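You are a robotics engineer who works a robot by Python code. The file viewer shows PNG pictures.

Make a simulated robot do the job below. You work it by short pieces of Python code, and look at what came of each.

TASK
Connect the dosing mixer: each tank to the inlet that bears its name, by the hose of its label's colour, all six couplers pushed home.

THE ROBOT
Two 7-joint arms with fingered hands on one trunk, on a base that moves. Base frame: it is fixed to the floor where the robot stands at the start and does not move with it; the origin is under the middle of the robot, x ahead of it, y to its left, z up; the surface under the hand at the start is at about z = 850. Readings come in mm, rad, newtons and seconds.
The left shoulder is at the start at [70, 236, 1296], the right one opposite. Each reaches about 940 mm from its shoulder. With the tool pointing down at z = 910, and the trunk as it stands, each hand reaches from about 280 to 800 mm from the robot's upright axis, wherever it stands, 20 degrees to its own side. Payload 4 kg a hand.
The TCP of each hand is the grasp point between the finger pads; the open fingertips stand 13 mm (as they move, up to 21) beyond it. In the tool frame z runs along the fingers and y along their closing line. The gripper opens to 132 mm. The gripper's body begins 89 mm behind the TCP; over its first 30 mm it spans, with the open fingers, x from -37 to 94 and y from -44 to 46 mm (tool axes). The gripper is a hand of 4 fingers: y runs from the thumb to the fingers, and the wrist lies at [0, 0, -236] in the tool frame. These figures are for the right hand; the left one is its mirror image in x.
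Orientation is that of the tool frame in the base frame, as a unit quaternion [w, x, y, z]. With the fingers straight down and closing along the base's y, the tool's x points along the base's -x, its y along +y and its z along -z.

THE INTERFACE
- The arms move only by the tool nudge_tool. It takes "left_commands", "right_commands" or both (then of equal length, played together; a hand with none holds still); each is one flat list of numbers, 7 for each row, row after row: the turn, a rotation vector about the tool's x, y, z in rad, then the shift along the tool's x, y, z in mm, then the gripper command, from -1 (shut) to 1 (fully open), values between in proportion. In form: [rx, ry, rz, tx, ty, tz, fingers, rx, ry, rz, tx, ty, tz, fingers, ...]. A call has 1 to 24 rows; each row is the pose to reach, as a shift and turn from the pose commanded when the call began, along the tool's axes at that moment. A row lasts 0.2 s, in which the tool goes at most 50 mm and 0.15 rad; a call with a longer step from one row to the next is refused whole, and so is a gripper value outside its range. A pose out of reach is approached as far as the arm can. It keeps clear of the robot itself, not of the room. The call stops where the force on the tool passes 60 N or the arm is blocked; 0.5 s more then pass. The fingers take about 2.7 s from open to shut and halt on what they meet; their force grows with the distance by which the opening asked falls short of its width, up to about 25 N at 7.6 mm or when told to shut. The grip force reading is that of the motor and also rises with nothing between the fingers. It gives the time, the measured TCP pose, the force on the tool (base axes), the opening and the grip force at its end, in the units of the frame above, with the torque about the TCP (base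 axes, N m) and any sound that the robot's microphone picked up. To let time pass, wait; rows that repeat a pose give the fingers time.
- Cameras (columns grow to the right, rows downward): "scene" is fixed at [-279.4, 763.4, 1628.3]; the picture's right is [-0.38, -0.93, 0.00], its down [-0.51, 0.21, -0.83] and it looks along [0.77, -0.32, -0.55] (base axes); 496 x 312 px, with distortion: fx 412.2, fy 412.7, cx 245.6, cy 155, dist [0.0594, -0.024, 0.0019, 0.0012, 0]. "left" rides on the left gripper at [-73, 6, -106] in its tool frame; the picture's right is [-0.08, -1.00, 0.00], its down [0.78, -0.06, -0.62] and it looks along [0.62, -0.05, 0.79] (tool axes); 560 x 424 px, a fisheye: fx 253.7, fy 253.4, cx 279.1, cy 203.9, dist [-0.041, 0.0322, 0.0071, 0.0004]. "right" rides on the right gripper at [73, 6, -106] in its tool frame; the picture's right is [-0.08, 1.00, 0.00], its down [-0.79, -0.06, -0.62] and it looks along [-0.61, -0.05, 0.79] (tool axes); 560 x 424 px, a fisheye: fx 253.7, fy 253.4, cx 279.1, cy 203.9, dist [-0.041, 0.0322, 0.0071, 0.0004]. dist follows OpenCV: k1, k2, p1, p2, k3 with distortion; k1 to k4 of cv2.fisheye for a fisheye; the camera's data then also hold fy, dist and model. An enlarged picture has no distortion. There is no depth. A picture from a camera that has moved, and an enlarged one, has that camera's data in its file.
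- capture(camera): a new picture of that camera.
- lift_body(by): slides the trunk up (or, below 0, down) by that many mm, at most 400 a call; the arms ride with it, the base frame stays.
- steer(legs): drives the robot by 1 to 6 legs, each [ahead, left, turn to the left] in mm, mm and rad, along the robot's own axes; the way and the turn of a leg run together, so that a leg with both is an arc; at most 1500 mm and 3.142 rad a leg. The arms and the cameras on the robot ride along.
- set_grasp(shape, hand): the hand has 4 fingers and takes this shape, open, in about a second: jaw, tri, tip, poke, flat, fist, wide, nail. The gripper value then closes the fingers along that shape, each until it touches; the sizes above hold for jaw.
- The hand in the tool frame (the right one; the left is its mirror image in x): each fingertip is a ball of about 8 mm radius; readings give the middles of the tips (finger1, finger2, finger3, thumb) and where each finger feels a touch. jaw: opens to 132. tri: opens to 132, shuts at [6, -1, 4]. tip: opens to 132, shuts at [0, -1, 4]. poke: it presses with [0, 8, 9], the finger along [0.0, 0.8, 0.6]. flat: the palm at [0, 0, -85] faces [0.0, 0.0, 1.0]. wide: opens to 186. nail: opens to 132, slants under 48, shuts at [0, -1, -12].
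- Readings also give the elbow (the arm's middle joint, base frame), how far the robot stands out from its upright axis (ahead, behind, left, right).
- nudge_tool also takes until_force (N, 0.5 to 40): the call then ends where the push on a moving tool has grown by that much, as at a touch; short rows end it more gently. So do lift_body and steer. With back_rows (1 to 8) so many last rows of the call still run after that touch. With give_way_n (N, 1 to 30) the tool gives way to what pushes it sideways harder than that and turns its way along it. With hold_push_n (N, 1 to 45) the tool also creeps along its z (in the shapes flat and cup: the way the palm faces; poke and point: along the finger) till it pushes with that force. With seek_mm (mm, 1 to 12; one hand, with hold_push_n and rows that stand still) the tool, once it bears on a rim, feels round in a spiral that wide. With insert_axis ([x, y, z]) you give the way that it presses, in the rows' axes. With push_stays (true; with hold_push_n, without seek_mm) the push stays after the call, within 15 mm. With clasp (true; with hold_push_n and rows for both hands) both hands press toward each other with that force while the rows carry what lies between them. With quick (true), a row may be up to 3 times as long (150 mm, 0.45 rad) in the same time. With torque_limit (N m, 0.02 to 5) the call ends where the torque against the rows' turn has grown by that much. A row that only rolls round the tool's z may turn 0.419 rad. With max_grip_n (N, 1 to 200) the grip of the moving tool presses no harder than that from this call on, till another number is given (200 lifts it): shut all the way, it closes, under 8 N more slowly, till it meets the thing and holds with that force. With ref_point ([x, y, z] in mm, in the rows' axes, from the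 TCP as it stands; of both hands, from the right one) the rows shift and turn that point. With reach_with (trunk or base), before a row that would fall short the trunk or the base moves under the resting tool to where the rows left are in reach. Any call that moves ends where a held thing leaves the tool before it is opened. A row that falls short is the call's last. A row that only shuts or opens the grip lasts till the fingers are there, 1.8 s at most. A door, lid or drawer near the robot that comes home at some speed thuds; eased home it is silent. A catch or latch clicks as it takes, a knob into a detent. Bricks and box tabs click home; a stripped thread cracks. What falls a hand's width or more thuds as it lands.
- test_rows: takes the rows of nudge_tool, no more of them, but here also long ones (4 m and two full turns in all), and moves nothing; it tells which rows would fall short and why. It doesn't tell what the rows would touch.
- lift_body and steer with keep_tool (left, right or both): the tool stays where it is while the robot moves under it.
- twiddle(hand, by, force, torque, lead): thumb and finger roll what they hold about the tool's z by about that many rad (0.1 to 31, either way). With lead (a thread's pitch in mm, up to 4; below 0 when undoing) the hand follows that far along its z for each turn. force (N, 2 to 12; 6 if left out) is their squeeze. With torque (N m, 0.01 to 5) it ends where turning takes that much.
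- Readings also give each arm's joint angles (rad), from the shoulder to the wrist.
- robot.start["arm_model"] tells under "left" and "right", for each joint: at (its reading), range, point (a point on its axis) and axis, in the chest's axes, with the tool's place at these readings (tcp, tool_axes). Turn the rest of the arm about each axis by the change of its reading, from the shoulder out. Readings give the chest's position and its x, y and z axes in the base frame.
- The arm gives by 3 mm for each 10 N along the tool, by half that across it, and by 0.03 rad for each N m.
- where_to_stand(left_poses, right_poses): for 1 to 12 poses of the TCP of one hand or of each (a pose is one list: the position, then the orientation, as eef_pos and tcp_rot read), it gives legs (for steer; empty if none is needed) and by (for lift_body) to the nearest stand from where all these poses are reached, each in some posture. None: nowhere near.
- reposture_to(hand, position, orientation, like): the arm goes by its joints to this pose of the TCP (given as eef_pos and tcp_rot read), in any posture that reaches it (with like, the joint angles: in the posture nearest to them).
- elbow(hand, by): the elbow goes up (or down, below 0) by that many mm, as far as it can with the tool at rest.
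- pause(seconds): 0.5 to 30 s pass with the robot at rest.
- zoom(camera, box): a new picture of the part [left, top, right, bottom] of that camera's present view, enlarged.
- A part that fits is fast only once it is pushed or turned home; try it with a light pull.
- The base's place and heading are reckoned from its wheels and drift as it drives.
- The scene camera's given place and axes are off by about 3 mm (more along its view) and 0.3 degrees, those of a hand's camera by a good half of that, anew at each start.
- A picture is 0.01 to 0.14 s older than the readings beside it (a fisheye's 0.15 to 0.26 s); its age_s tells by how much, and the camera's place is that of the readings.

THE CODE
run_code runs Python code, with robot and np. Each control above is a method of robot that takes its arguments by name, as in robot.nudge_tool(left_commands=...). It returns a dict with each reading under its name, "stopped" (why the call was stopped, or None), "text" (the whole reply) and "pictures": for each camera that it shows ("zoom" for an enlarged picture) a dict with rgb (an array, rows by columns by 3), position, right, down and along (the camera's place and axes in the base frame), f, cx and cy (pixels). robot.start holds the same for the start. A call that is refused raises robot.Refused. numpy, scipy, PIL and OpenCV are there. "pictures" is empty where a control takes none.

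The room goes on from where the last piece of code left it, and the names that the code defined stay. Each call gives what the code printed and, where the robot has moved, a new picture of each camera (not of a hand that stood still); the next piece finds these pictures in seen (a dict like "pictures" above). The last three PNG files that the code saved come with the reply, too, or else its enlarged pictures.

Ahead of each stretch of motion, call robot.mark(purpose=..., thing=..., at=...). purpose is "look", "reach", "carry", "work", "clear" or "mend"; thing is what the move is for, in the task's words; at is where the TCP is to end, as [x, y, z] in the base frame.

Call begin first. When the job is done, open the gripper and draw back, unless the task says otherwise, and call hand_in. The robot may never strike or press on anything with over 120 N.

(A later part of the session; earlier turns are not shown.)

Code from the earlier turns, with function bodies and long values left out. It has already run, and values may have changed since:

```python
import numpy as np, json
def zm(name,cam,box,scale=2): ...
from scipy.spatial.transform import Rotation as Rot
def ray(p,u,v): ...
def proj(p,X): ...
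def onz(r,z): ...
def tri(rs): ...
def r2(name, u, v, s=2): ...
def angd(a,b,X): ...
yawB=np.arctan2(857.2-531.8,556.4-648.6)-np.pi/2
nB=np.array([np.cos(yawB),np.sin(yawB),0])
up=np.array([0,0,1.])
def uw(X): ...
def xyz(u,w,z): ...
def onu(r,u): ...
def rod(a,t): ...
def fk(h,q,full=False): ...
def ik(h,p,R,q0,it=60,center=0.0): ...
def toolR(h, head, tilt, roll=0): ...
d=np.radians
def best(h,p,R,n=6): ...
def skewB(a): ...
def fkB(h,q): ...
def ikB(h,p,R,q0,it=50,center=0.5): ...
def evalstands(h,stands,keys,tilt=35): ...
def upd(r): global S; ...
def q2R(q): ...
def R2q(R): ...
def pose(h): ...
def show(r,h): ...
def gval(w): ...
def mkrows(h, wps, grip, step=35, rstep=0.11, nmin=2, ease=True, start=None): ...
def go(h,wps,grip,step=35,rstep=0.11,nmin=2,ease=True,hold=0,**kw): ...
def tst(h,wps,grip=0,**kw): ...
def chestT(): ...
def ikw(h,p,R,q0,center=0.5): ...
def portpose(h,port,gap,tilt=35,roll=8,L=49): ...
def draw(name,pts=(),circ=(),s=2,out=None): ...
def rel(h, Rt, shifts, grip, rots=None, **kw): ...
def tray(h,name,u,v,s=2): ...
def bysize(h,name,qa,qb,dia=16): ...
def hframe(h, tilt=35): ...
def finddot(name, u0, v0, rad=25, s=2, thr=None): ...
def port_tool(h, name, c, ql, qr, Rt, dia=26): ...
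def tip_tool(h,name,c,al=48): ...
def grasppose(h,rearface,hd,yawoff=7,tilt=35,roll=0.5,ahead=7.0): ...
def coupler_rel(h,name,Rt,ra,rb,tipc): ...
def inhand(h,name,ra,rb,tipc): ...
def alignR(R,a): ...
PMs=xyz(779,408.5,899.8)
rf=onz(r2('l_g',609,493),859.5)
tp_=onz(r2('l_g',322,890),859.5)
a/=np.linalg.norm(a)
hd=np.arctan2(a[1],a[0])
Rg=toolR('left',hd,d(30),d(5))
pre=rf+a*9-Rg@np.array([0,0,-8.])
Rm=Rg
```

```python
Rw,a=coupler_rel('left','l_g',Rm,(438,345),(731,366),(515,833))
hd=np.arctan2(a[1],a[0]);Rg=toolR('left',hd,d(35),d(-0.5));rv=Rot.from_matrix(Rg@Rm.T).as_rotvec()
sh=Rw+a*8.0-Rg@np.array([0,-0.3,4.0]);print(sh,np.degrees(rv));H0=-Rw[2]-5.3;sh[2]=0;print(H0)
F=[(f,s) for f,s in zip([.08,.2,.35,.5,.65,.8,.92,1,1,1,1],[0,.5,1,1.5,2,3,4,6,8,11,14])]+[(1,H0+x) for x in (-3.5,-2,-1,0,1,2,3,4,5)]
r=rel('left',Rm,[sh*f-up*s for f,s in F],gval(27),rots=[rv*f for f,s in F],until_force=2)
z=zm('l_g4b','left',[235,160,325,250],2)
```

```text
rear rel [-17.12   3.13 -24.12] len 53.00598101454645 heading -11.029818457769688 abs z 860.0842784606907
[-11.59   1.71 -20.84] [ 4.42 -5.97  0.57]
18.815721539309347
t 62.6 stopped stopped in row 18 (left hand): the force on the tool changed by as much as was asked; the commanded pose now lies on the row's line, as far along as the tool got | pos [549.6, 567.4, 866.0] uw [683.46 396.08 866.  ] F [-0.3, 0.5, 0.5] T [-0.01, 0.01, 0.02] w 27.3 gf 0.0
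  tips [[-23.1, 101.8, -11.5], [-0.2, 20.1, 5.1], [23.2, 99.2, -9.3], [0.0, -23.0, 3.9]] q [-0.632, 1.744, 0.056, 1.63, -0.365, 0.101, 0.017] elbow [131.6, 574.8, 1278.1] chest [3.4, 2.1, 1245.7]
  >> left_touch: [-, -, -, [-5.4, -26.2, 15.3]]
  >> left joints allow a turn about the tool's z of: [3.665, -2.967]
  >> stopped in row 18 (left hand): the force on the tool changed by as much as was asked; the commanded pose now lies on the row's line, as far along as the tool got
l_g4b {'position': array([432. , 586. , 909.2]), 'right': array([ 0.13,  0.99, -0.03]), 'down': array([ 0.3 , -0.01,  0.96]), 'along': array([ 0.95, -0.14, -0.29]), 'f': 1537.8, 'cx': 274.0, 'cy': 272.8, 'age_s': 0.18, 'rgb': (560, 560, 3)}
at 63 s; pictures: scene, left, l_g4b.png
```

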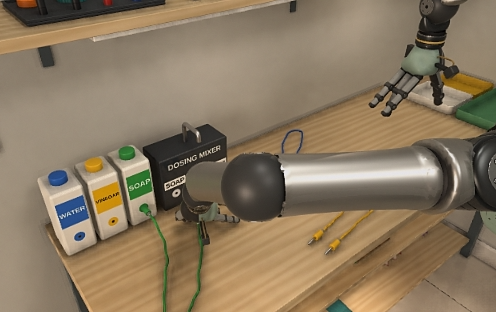

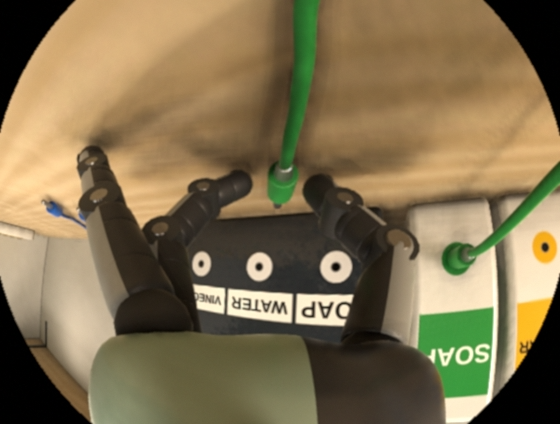

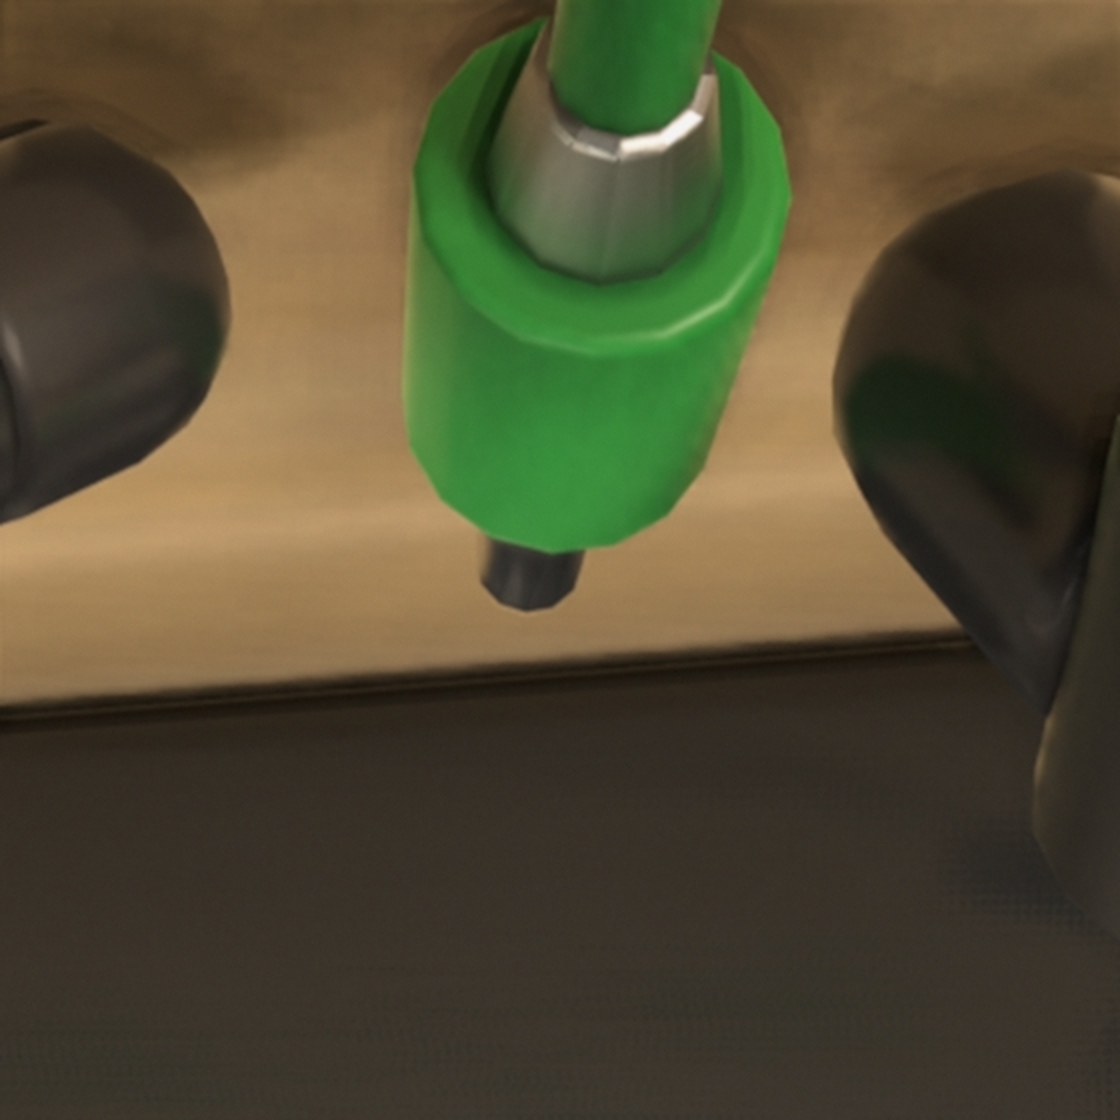

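```python
inhand('left','l_g4b',(413,178),(791,195),(530,562))
o=np.zeros(3)
r=rel('left',Rg,[o,o],-1,max_grip_n=7)
z=zm('l_g5b','left',[235,160,325,250],2)
```

```text
rear [-7.85 -0.94 -4.8 ] tip [44.85 -1.1  -4.83] yaw(y) -0.2 pitch -0.0
t 64.4 stopped None | pos [549.5, 567.0, 866.3] uw [683.26 395.72 866.3 ] F [-1.4, -1.3, 1.4] T [-0.17, 0.07, -0.03] w 11.9 gf 7.3
  tips [[-23.3, 96.0, -5.5], [-0.1, 12.2, 5.0], [23.7, 91.0, -2.9], [-0.5, -15.3, 2.8]] q [-0.634, 1.744, 0.056, 1.628, -0.367, 0.108, 0.019] elbow [131.6, 574.8, 1278.1] chest [3.4, 1.9, 1245.7]
  >> left_mean force: [-0.06, 0.3, 0.92]
  >> left_touch: [[-26.8, 96.1, -1.7], [-1.0, 7.2, 6.1], -, [-0.8, -8.1, 4.8]]
  >> right_mean force: [-0.17, -0.08, 0.16]
  >> left joints allow a turn about the tool's z of: [3.665, -2.967]
l_g5b {'position': array([431.6, 585.1, 910.8]), 'right': array([ 0.13,  0.99, -0.04]), 'down': array([ 0.3 , -0.  ,  0.96]), 'along': array([ 0.95, -0.14, -0.29]), 'f': 1537.8, 'cx': 274.0, 'cy': 272.8, 'age_s': 0.158, 'rgb': (560, 560, 3)}
at 64 s; pictures: scene, left, l_g5b.png
```

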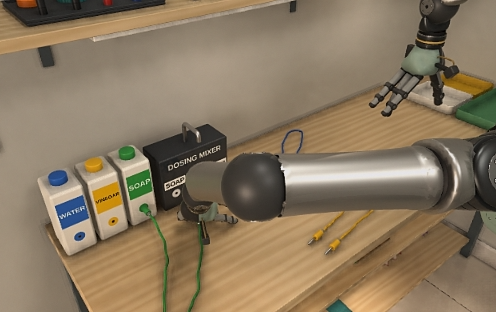

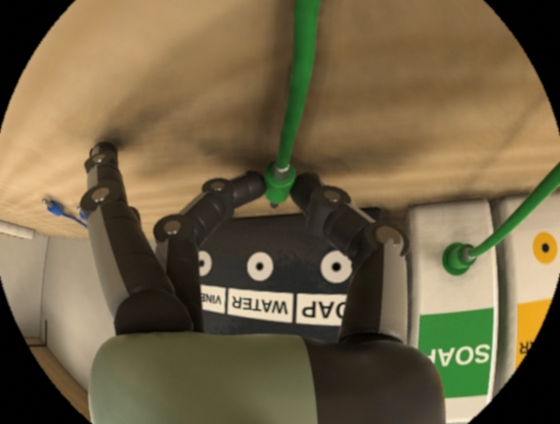

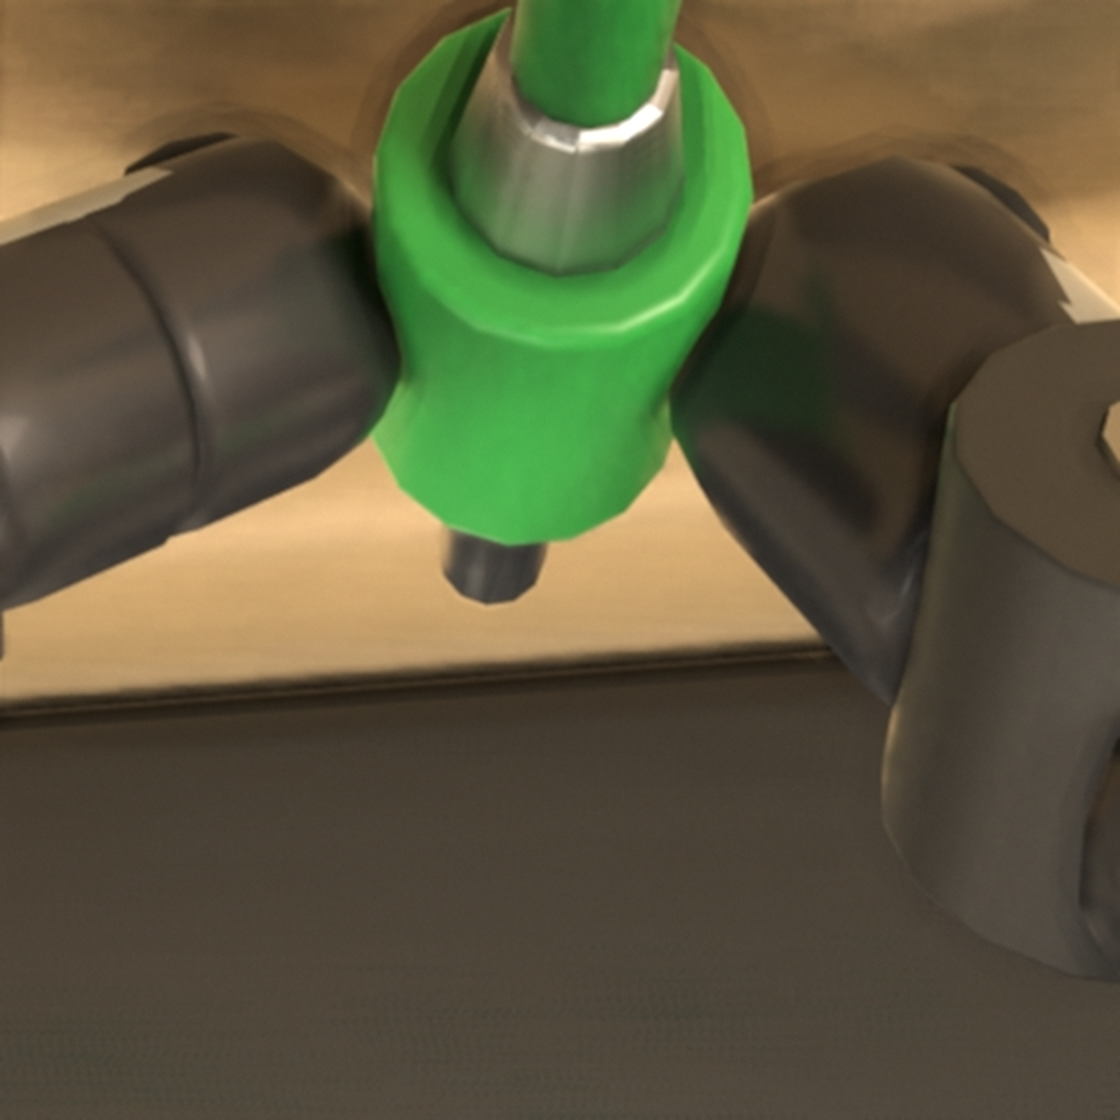

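```python
TT,aT=inhand('left','l_g5b',(374,168),(753,187),(492,555))
Ri=alignR(toolR('left',yawB,d(34.3),d(4)),aT)
pI=PMs-nB*14.5-Ri@TT
p,R=pose('left')
wps=[(p+up*16,Rg),((p+pI)/2+up*18-nB*5,toolR('left',(yawB+hd)/2+d(5),d(35),d(3))),(pI,Ri)]
robot.mark(purpose='carry',thing='green hose, second coupler to the SOAP inlet',at=pI.round().tolist())
r=go('left',wps,-1,step=12,rstep=0.08)
z=zm('l_p2b','left',[235,160,325,250],2)
```

```text
rear [-8.19  0.62 -4.92] tip [44.51  1.06 -5.  ] yaw(y) 0.5 pitch -0.1
t 67.5 stopped None | pos [581.1, 591.6, 904.2] uw [720.37 410.78 904.2 ] F [0.0, 0.5, -0.2] T [0.01, -0.01, 0.0] w 12.7 gf 3.1
  tips [[-23.5, 89.8, -3.3], [-0.1, 12.2, 5.0], [23.2, 89.7, -1.8], [-0.2, -16.7, 2.2]] q [-0.679, 1.819, 0.19, 1.662, -0.487, -0.122, 0.55] elbow [152.5, 569.8, 1293.1] chest [3.7, 2.0, 1245.7]
  >> left_touch: [-, [-1.1, 7.6, 7.3], -, [-1.2, -7.7, 5.2]]
  >> left joints allow a turn about the tool's z of: [4.189, -2.443]
l_p2b {'position': array([465.2, 555.6, 947.8]), 'right': array([-0.34,  0.93, -0.11]), 'down': array([0.24, 0.2 , 0.95]), 'along': array([ 0.91,  0.3 , -0.29]), 'f': 1537.8, 'cx': 274.0, 'cy': 272.8, 'age_s': 0.17, 'rgb': (560, 560, 3)}
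at 68 s; pictures: scene, left, l_p2b.png
```

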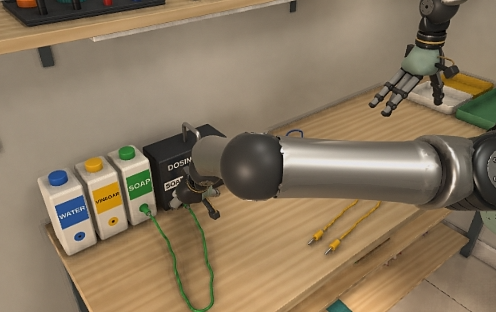

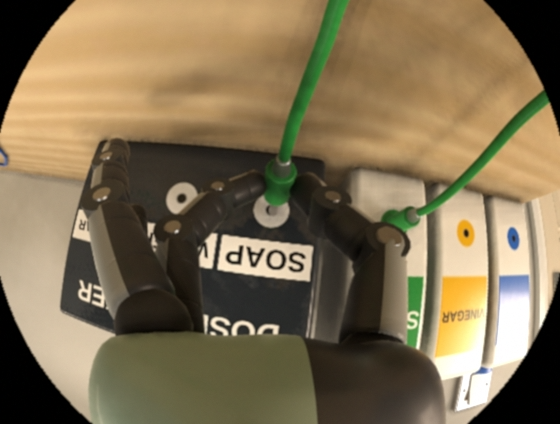

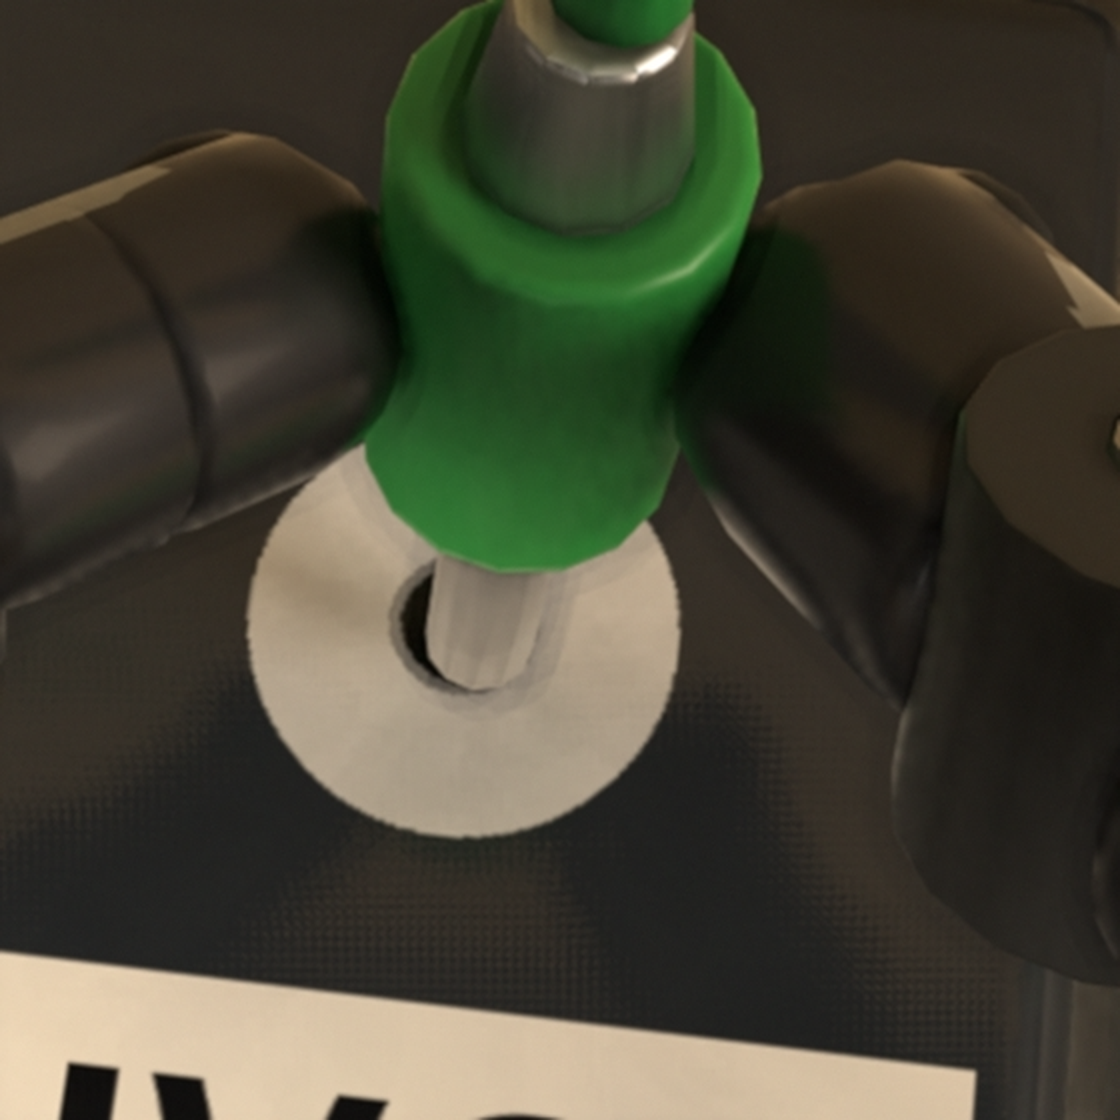

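```python
TT,aT=inhand('left','l_p2b',(384,130),(763,150),(480,637))
PT=port_tool('left','l_p2b',(464,622),(247,620),(681,625),Ri);print(uw(Ri@(PT-TT)))
Rn=alignR(Ri,aT);rv=Rot.from_matrix(Rn@Ri.T).as_rotvec()
sh=Ri@PT-nB*9-Rn@TT;print(uw(sh),np.degrees(rv))
f=[0.2,0.5,0.8,1,1]
r=rel('left',Ri,[sh*x for x in f],-1,rots=[rv*x for x in f],max_grip_n=13);Ri=Rn
z=zm('l_p2c','left',[235,160,325,250],2)
```

```text
rear [-8.66  0.32 -6.35] tip [43.64  1.5   0.02] yaw(y) 1.3 pitch 6.9
[13.62 -0.84 -4.5 ]
[ 4.92 -1.08  0.88] [-1.93  6.8   0.32]
t 71.1 stopped None | pos [585.4, 591.7, 905.5] uw [724.53 409.7  905.5 ] F [-0.3, 0.0, -0.1] T [-0.02, 0.02, 0.01] w 12.2 gf 5.8
  tips [[-23.6, 78.9, 2.9], [-0.3, 12.1, 4.5], [22.2, 80.3, 3.6], [-0.1, -15.4, 2.6]] q [-0.778, 1.95, 0.248, 1.567, -0.559, 0.033, 0.651] elbow [188.2, 559.6, 1320.8] chest [3.9, 2.6, 1245.5]
  >> left_touch: [-, [0.2, 5.9, 7.4], -, [-2.1, -8.6, 5.3]]
  >> left joints allow a turn about the tool's z of: [4.189, -2.443]
l_p2c {'position': array([475.9, 557. , 963.6]), 'right': array([-0.36,  0.93, -0.1 ]), 'down': array([0.35, 0.23, 0.91]), 'along': array([ 0.87,  0.29, -0.41]), 'f': 1537.8, 'cx': 274.0, 'cy': 272.8, 'age_s': 0.161, 'rgb': (560, 560, 3)}
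at 71 s; pictures: scene, left, l_p2c.png
```

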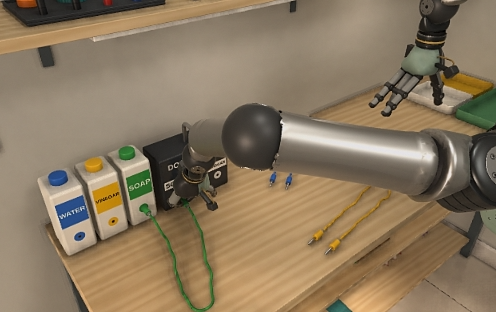

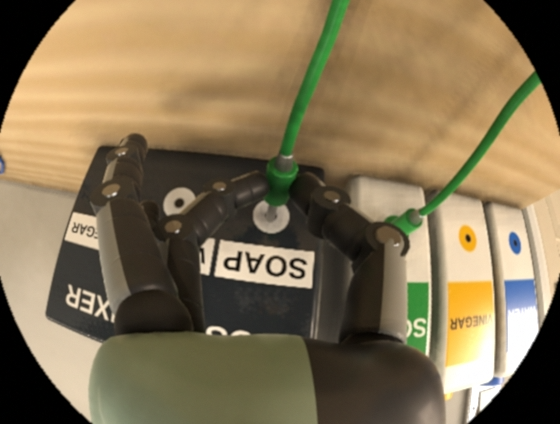

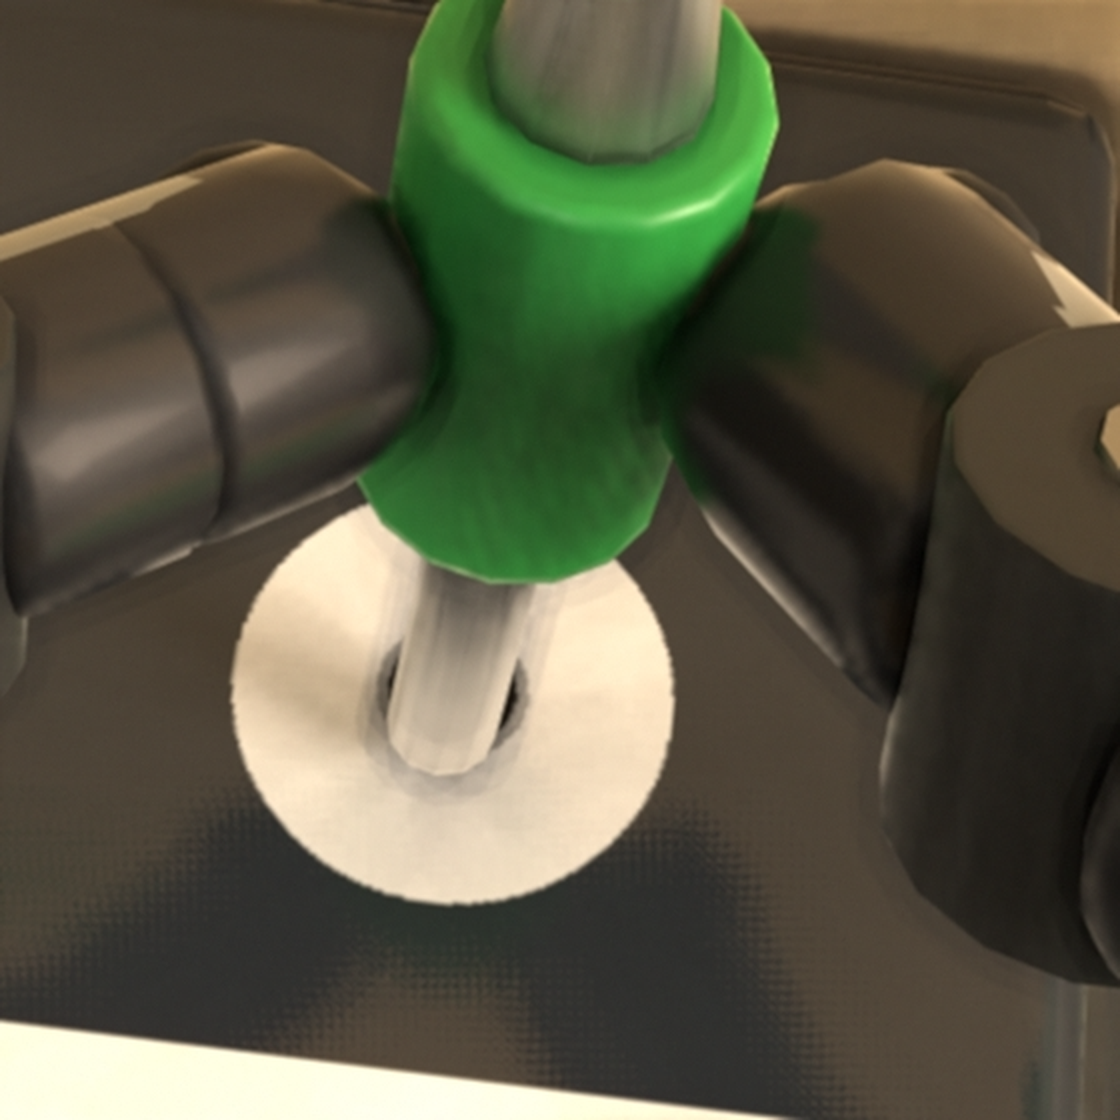

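```python
z=zm('l_p2d','left',[230,145,340,255],2)
TT,aT=inhand('left','l_p2c',(408,68),(778,110),(443,722))
PT=port_tool('left','l_p2c',(452,692),(232,690),(675,695),Ri);print(uw(Ri@(PT-TT)),uw(Ri@aT))
```

```text
l_p2d {'position': array([475.9, 557. , 963.6]), 'right': array([-0.36,  0.93, -0.1 ]), 'down': array([0.35, 0.23, 0.91]), 'along': array([ 0.87,  0.29, -0.41]), 'f': 1238.5, 'cx': 248.8, 'cy': 300.5, 'age_s': 0.161, 'rgb': (560, 560, 3)}
rear [-7.16 -0.44 -9.33] tip [43.41  3.27  5.02] yaw(y) 4.2 pitch 15.8
[10.65  0.45 -5.94] [ 0.99 -0.04  0.16]
at 71 s; pictures: l_p2d.png
```

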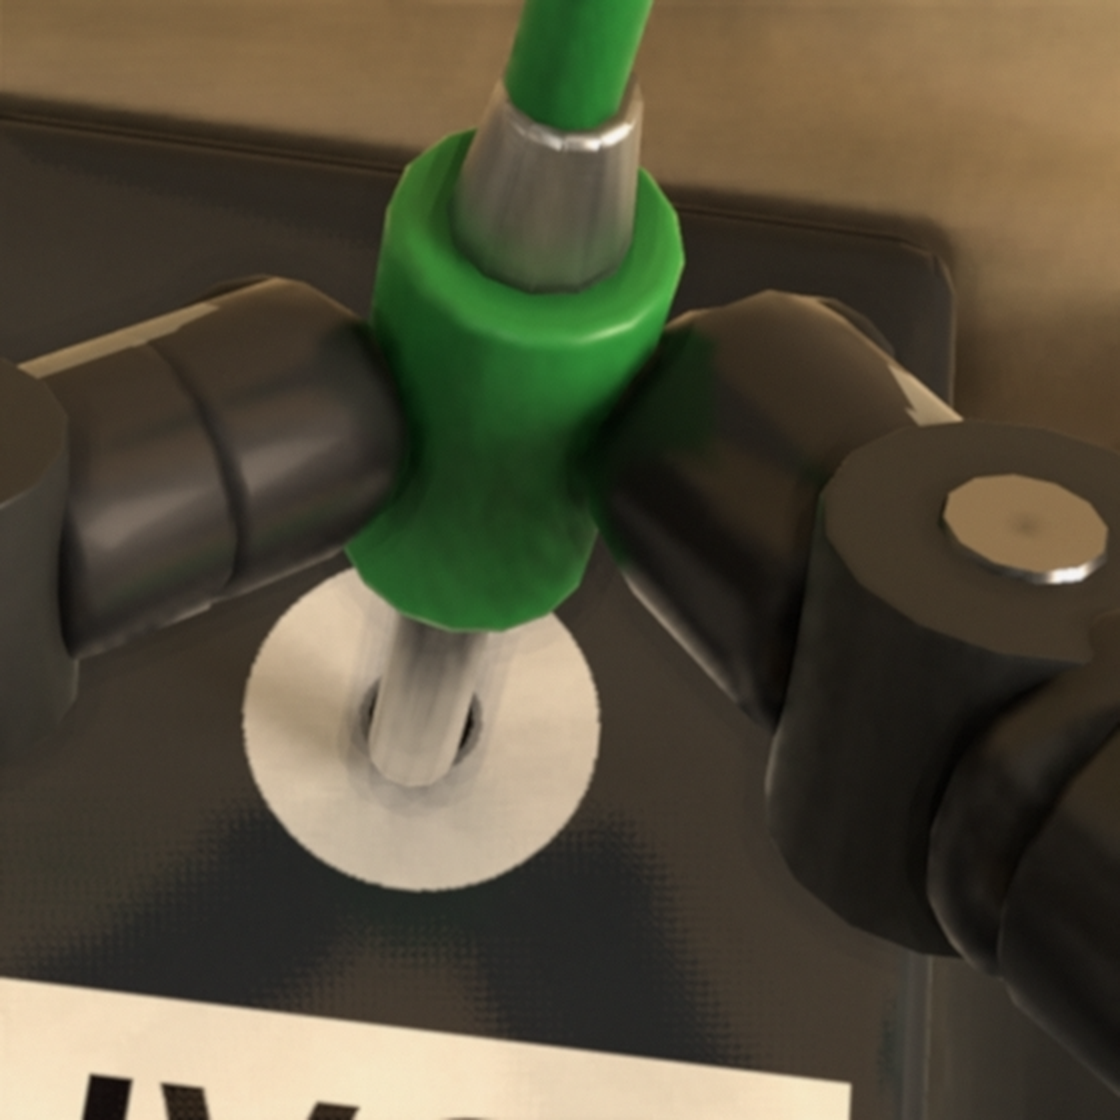

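```python
robot.mark(purpose='work',thing='green hose, second coupler into the SOAP inlet',at=(pose('left')[0]+nB*34).round().tolist())
sh=Ri@(PT-TT)-nB*4.5
r=rel('left',Ri,[sh*x for x in (0.25,0.6,0.9,1,1)],-1)
z=zm('l_p2d','left',[230,145,340,255],2)
```

```text
t 72.6 stopped None | pos [591.2, 594.2, 898.4] uw [730.79 410.53 898.4 ] F [-1.2, -0.4, -0.2] T [-0.05, -0.01, 0.04] w 12.3 gf 5.8
  tips [[-23.6, 77.2, 3.0], [-0.3, 12.1, 4.5], [22.4, 78.5, 3.1], [-0.1, -15.4, 2.6]] q [-0.831, 1.972, 0.265, 1.536, -0.527, 0.049, 0.663] elbow [194.4, 552.7, 1317.0] chest [3.7, 2.7, 1245.5]
  >> left_touch: [-, [0.4, 5.5, 6.9], -, [-1.2, -8.5, 6.6]]
  >> left joints allow a turn about the tool's z of: [4.189, -2.443]
l_p2d {'position': array([482.5, 559. , 957.3]), 'right': array([-0.36,  0.93, -0.1 ]), 'down': array([0.35, 0.23, 0.91]), 'along': array([ 0.87,  0.29, -0.41]), 'f': 1238.5, 'cx': 248.8, 'cy': 300.5, 'age_s': 0.157, 'rgb': (560, 560, 3)}
at 73 s; pictures: scene, left, l_p2d.png
```

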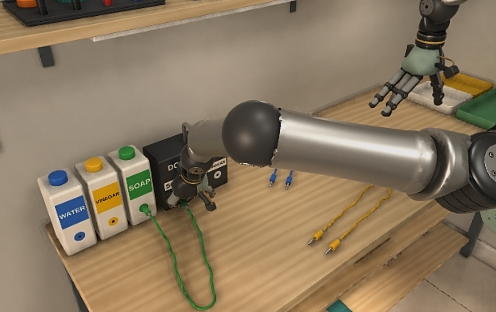

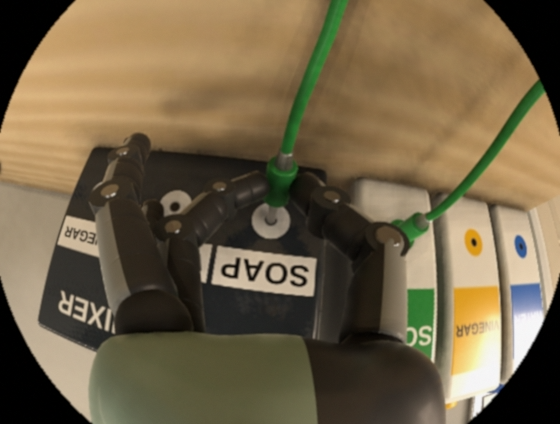

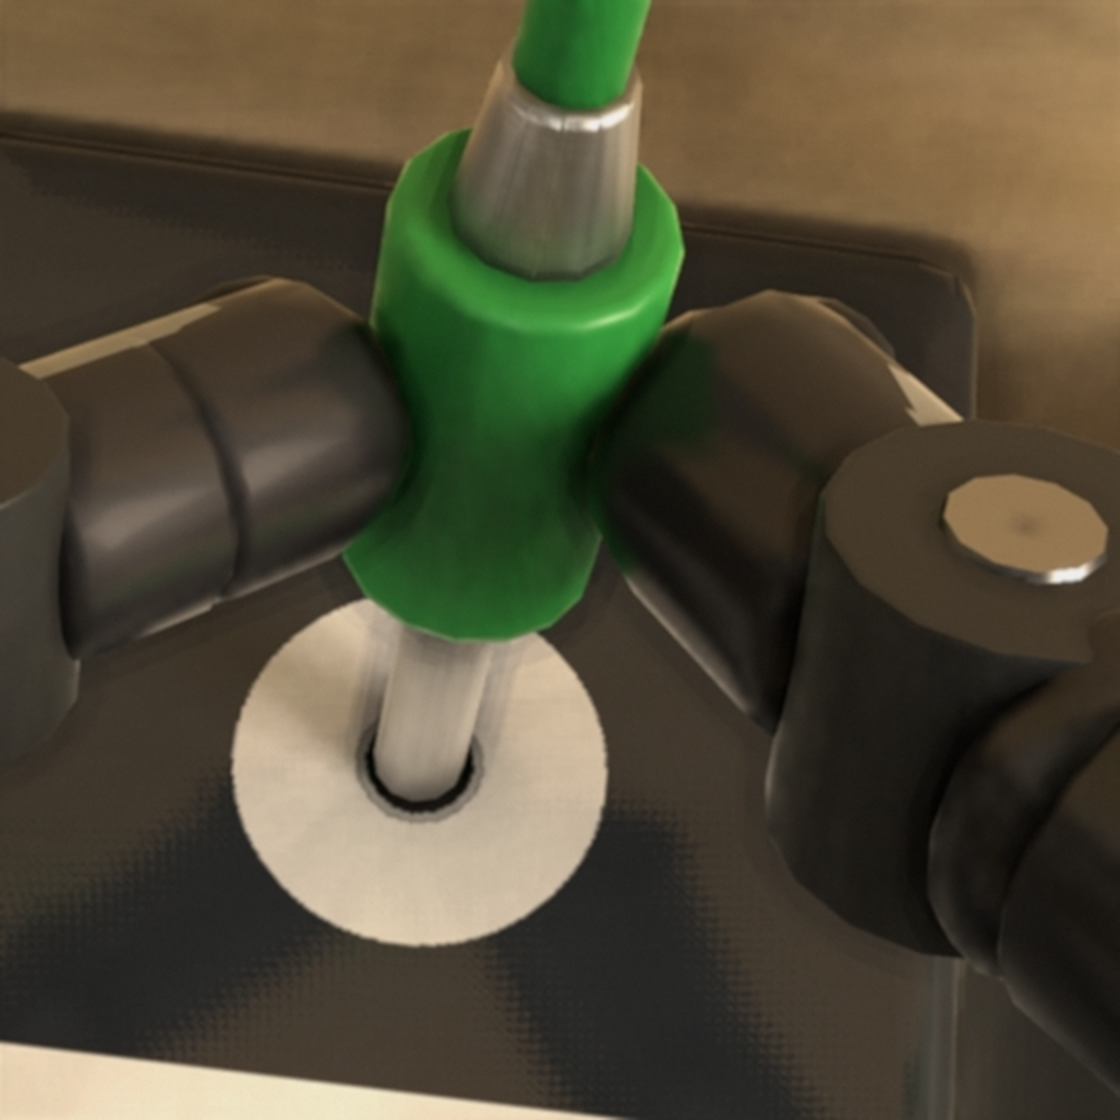

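```python
TT,aT=inhand('left','l_p2d',(386,212),(683,245),(421,761))
PT=port_tool('left','l_p2d',(420,765),(232,762),(608,768),Ri);e=uw(Ri@(PT-TT));ax=uw(Ri@aT);print(e,ax)
lev=xyz(0,ax[1]*41,ax[2]*41)+xyz(0,e[1],e[2])*0.5;print(lev)
F=[(2,0.0),(4,0.05),(5.5,0.2),(6.5,0.4),(7.3,0.6),(8,0.8),(9,0.93),(10,1),(11.5,1),(13,1)]
r=rel('left',Ri,[nB*s+lev*f for s,f in F],-1,until_force=6)
z=zm('l_p2d','left',[230,145,340,255],2)
```

```text
rear [-6.83 -0.48 -9.76] tip [43.28  2.67  6.25] yaw(y) 3.6 pitch 17.7
[ 3.32  0.03 -0.93] [ 0.98 -0.03  0.19]
[ 0.28 -0.98  7.27]
t 75.1 stopped None | pos [602.7, 595.7, 907.3] uw [742.27 408.83 907.3 ] F [-2.4, -0.3, 2.7] T [0.01, 0.01, -0.02] w 6.4 gf 5.1
  tips [[-23.1, 86.4, 0.5], [0.8, 6.4, 3.1], [23.1, 86.7, -0.9], [-0.4, -10.0, 1.4]] q [-0.857, 2.007, 0.286, 1.494, -0.525, 0.082, 0.679] elbow [208.6, 547.4, 1324.4] chest [3.5, 2.3, 1244.7]
  >> left_touch: [-, [-0.6, 3.4, 9.7], -, [-2.5, -6.1, 8.0]]
  >> left joints allow a turn about the tool's z of: [4.189, -2.443]
l_p2d {'position': array([493.7, 561. , 966.2]), 'right': array([-0.36,  0.93, -0.1 ]), 'down': array([0.35, 0.23, 0.91]), 'along': array([ 0.87,  0.29, -0.41]), 'f': 1238.5, 'cx': 248.8, 'cy': 300.5, 'age_s': 0.184, 'rgb': (560, 560, 3)}
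at 75 s; pictures: scene, left, l_p2d.png
```

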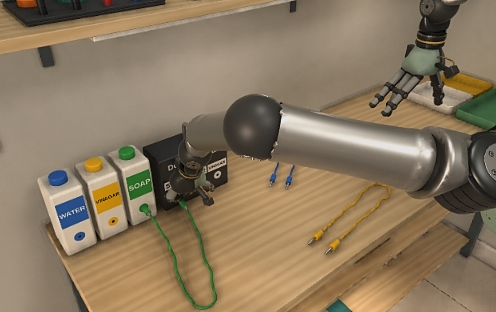

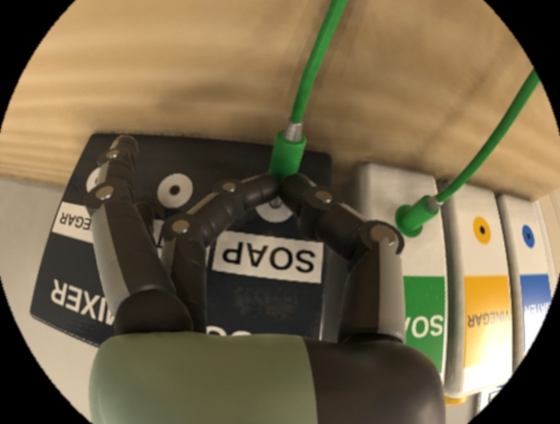

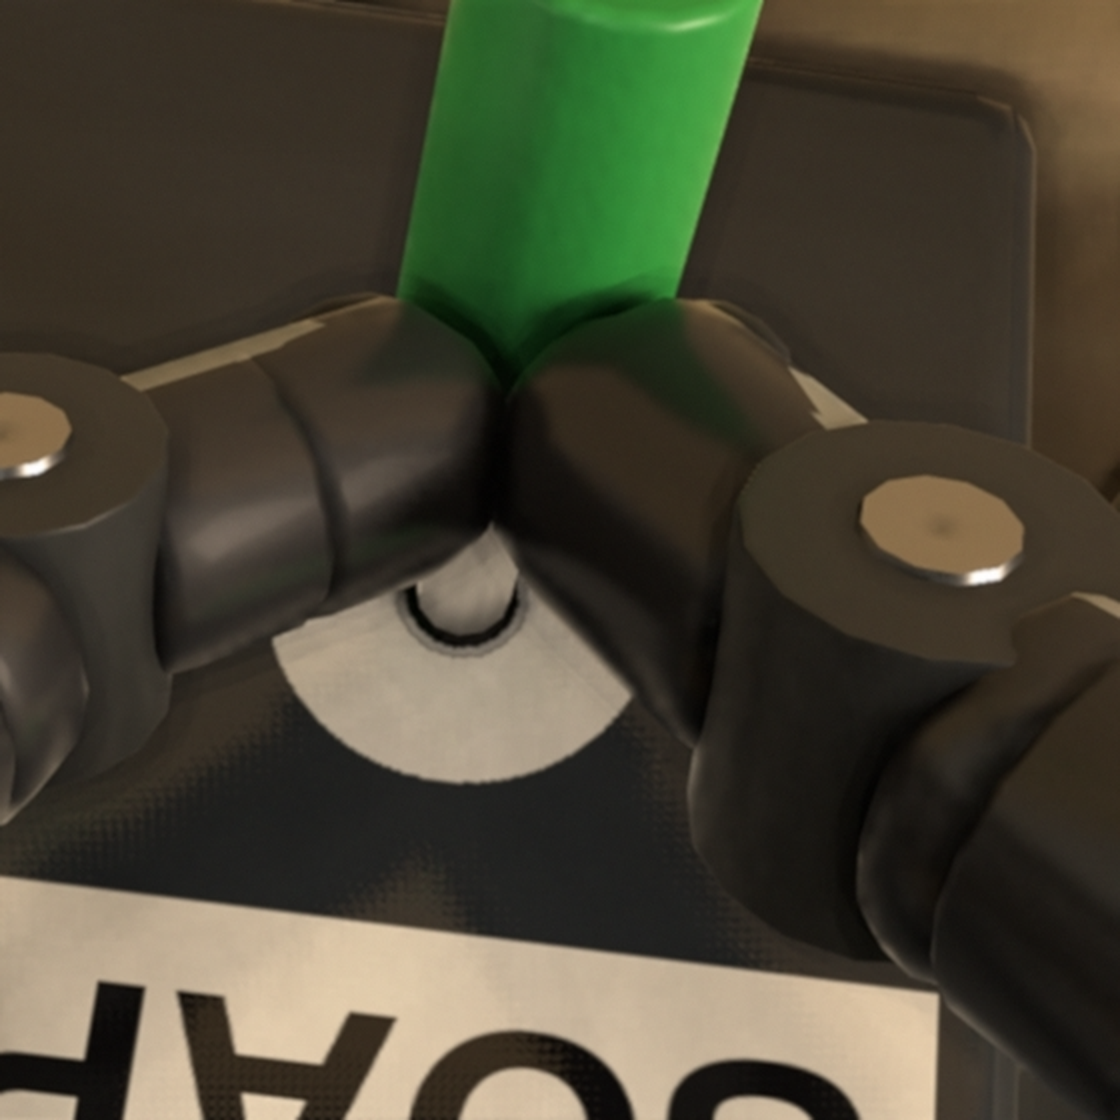

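```python
z=zm('l_p2e','left',[225,110,345,230],2)
z=zm('r_p','right',[465,150,545,230],2)
z=zm('s_h','scene',[150,175,233,227],2)
```

```text
l_p2e {'position': array([493.7, 561. , 966.2]), 'right': array([-0.36,  0.93, -0.1 ]), 'down': array([0.35, 0.23, 0.91]), 'along': array([ 0.87,  0.29, -0.41]), 'f': 1097.3, 'cx': 251.2, 'cy': 441.9, 'age_s': 0.184, 'rgb': (560, 560, 3)}
r_p {'position': array([ 335.7,   51.9, 1275.1]), 'right': array([ 0.08,  1.  , -0.  ]), 'down': array([ 0.79, -0.06,  0.62]), 'along': array([ 0.61, -0.05, -0.79]), 'f': 662.2, 'cx': -607.4, 'cy': 342.0, 'age_s': 0.216, 'rgb': (560, 560, 3)}
s_h {'position': array([-279.4,  763.4, 1628.3]), 'right': array([-0.38, -0.93,  0.  ]), 'down': array([-0.51,  0.21, -0.83]), 'along': array([ 0.77, -0.32, -0.55]), 'f': 2469.5, 'cx': 571.3, 'cy': -118.8, 'age_s': 0.086, 'rgb': (312, 496, 3)}
at 75 s; pictures: l_p2e.png, r_p.png, s_h.png
```

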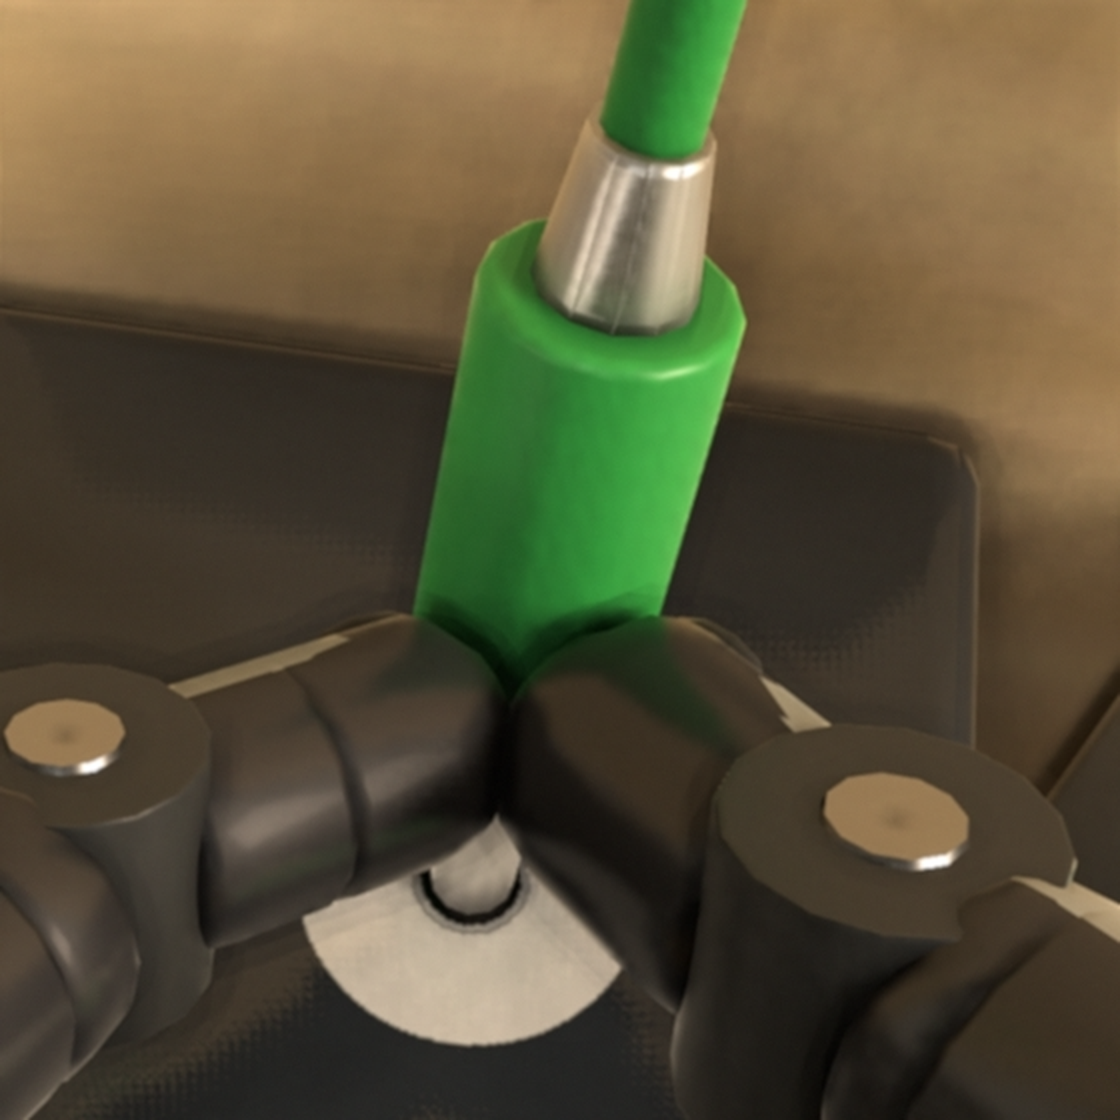

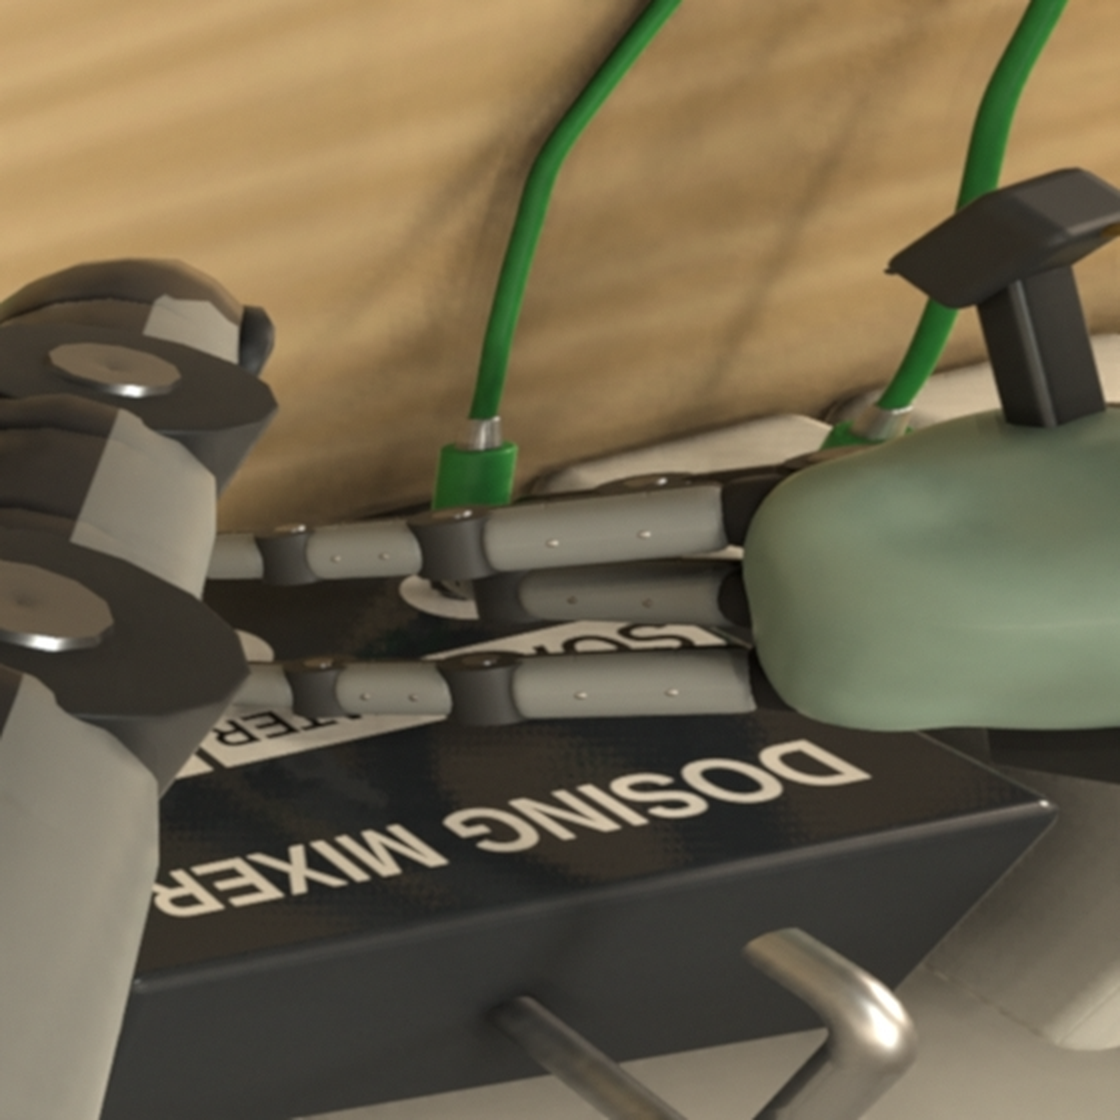

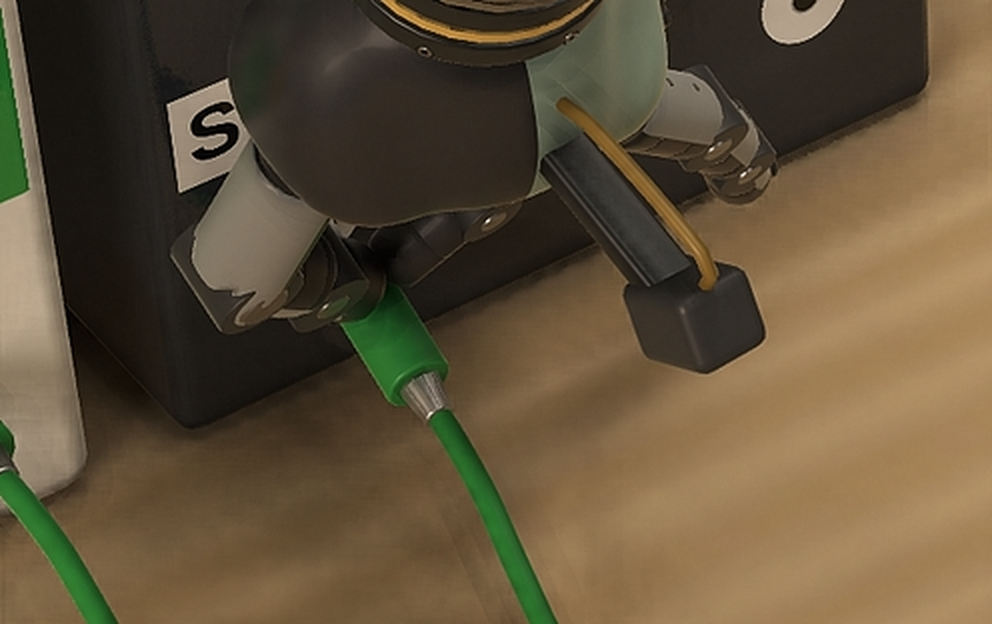

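```python
Rr=bysize('left','l_p2e',(476,270),(745,318),15)
o,dd=tray('left','l_p2e',472,885);n=Ri.T@nB
p,_=pose('left')
for uface in (778,780):
    PT=o+dd*((uface-uw(p)[0])-o@n)/(dd@n);v=uw(Ri@(PT-Rr));print('rear',uw(Ri@Rr),'port',uw(Ri@PT),v,np.linalg.norm(v),np.degrees(np.arcsin(v[2]/np.linalg.norm(v))))
PT=port_tool('left','l_p2d',(465,600),(273,640),(633,695),Ri)
print(uw(Ri@np.array([0,-1,4.])))
```

```text
rear [-17.36   1.76 -20.14] port [35.73 -0.33 -7.41] [53.09 -2.09 12.73] 54.63286404557689 13.472752545026962
rear [-17.36   1.76 -20.14] port [37.73 -0.27 -8.3 ] [55.09 -2.03 11.84] 56.382515810344394 12.119613061136889
[ 1.86  0.8  -3.59]
at 75 s; pictures: none, as the robot has not moved
```

```python
robot.mark(purpose='mend',thing='green hose, second coupler',at=(p-nB*12-up*14).round().tolist())
r=rel('left',Ri,[np.zeros(3)],gval(27),max_grip_n=200)
z=zm('l_p2e','left',[205,60,365,230],2)
```

```text
t 76.1 stopped None | pos [603.3, 596.8, 906.5] uw [743.14 409.73 906.5 ] F [-0.4, -0.3, -0.7] T [-0.02, 0.01, -0.01] w 27.1 gf 0.1
  tips [[-23.0, 103.0, -12.8], [-1.0, 21.0, 4.8], [22.6, 100.2, -9.9], [0.0, -23.1, 2.4]] q [-0.857, 2.007, 0.286, 1.494, -0.524, 0.082, 0.679] elbow [208.6, 547.4, 1324.4] chest [4.0, 2.5, 1244.7]
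  >> left_mean force: [-0.74, -0.24, 0.87]
  >> right_mean force: [-0.19, 0.11, -0.26]
  >> left joints allow a turn about the tool's z of: [4.189, -2.443]
l_p2e {'position': array([494.2, 559.9, 964.8]), 'right': array([-0.36,  0.93, -0.1 ]), 'down': array([0.35, 0.23, 0.91]), 'along': array([ 0.87,  0.29, -0.41]), 'f': 711.6, 'cx': 258.4, 'cy': 482.8, 'age_s': 0.181, 'rgb': (560, 560, 3)}
at 76 s; pictures: scene, left, l_p2e.png
```

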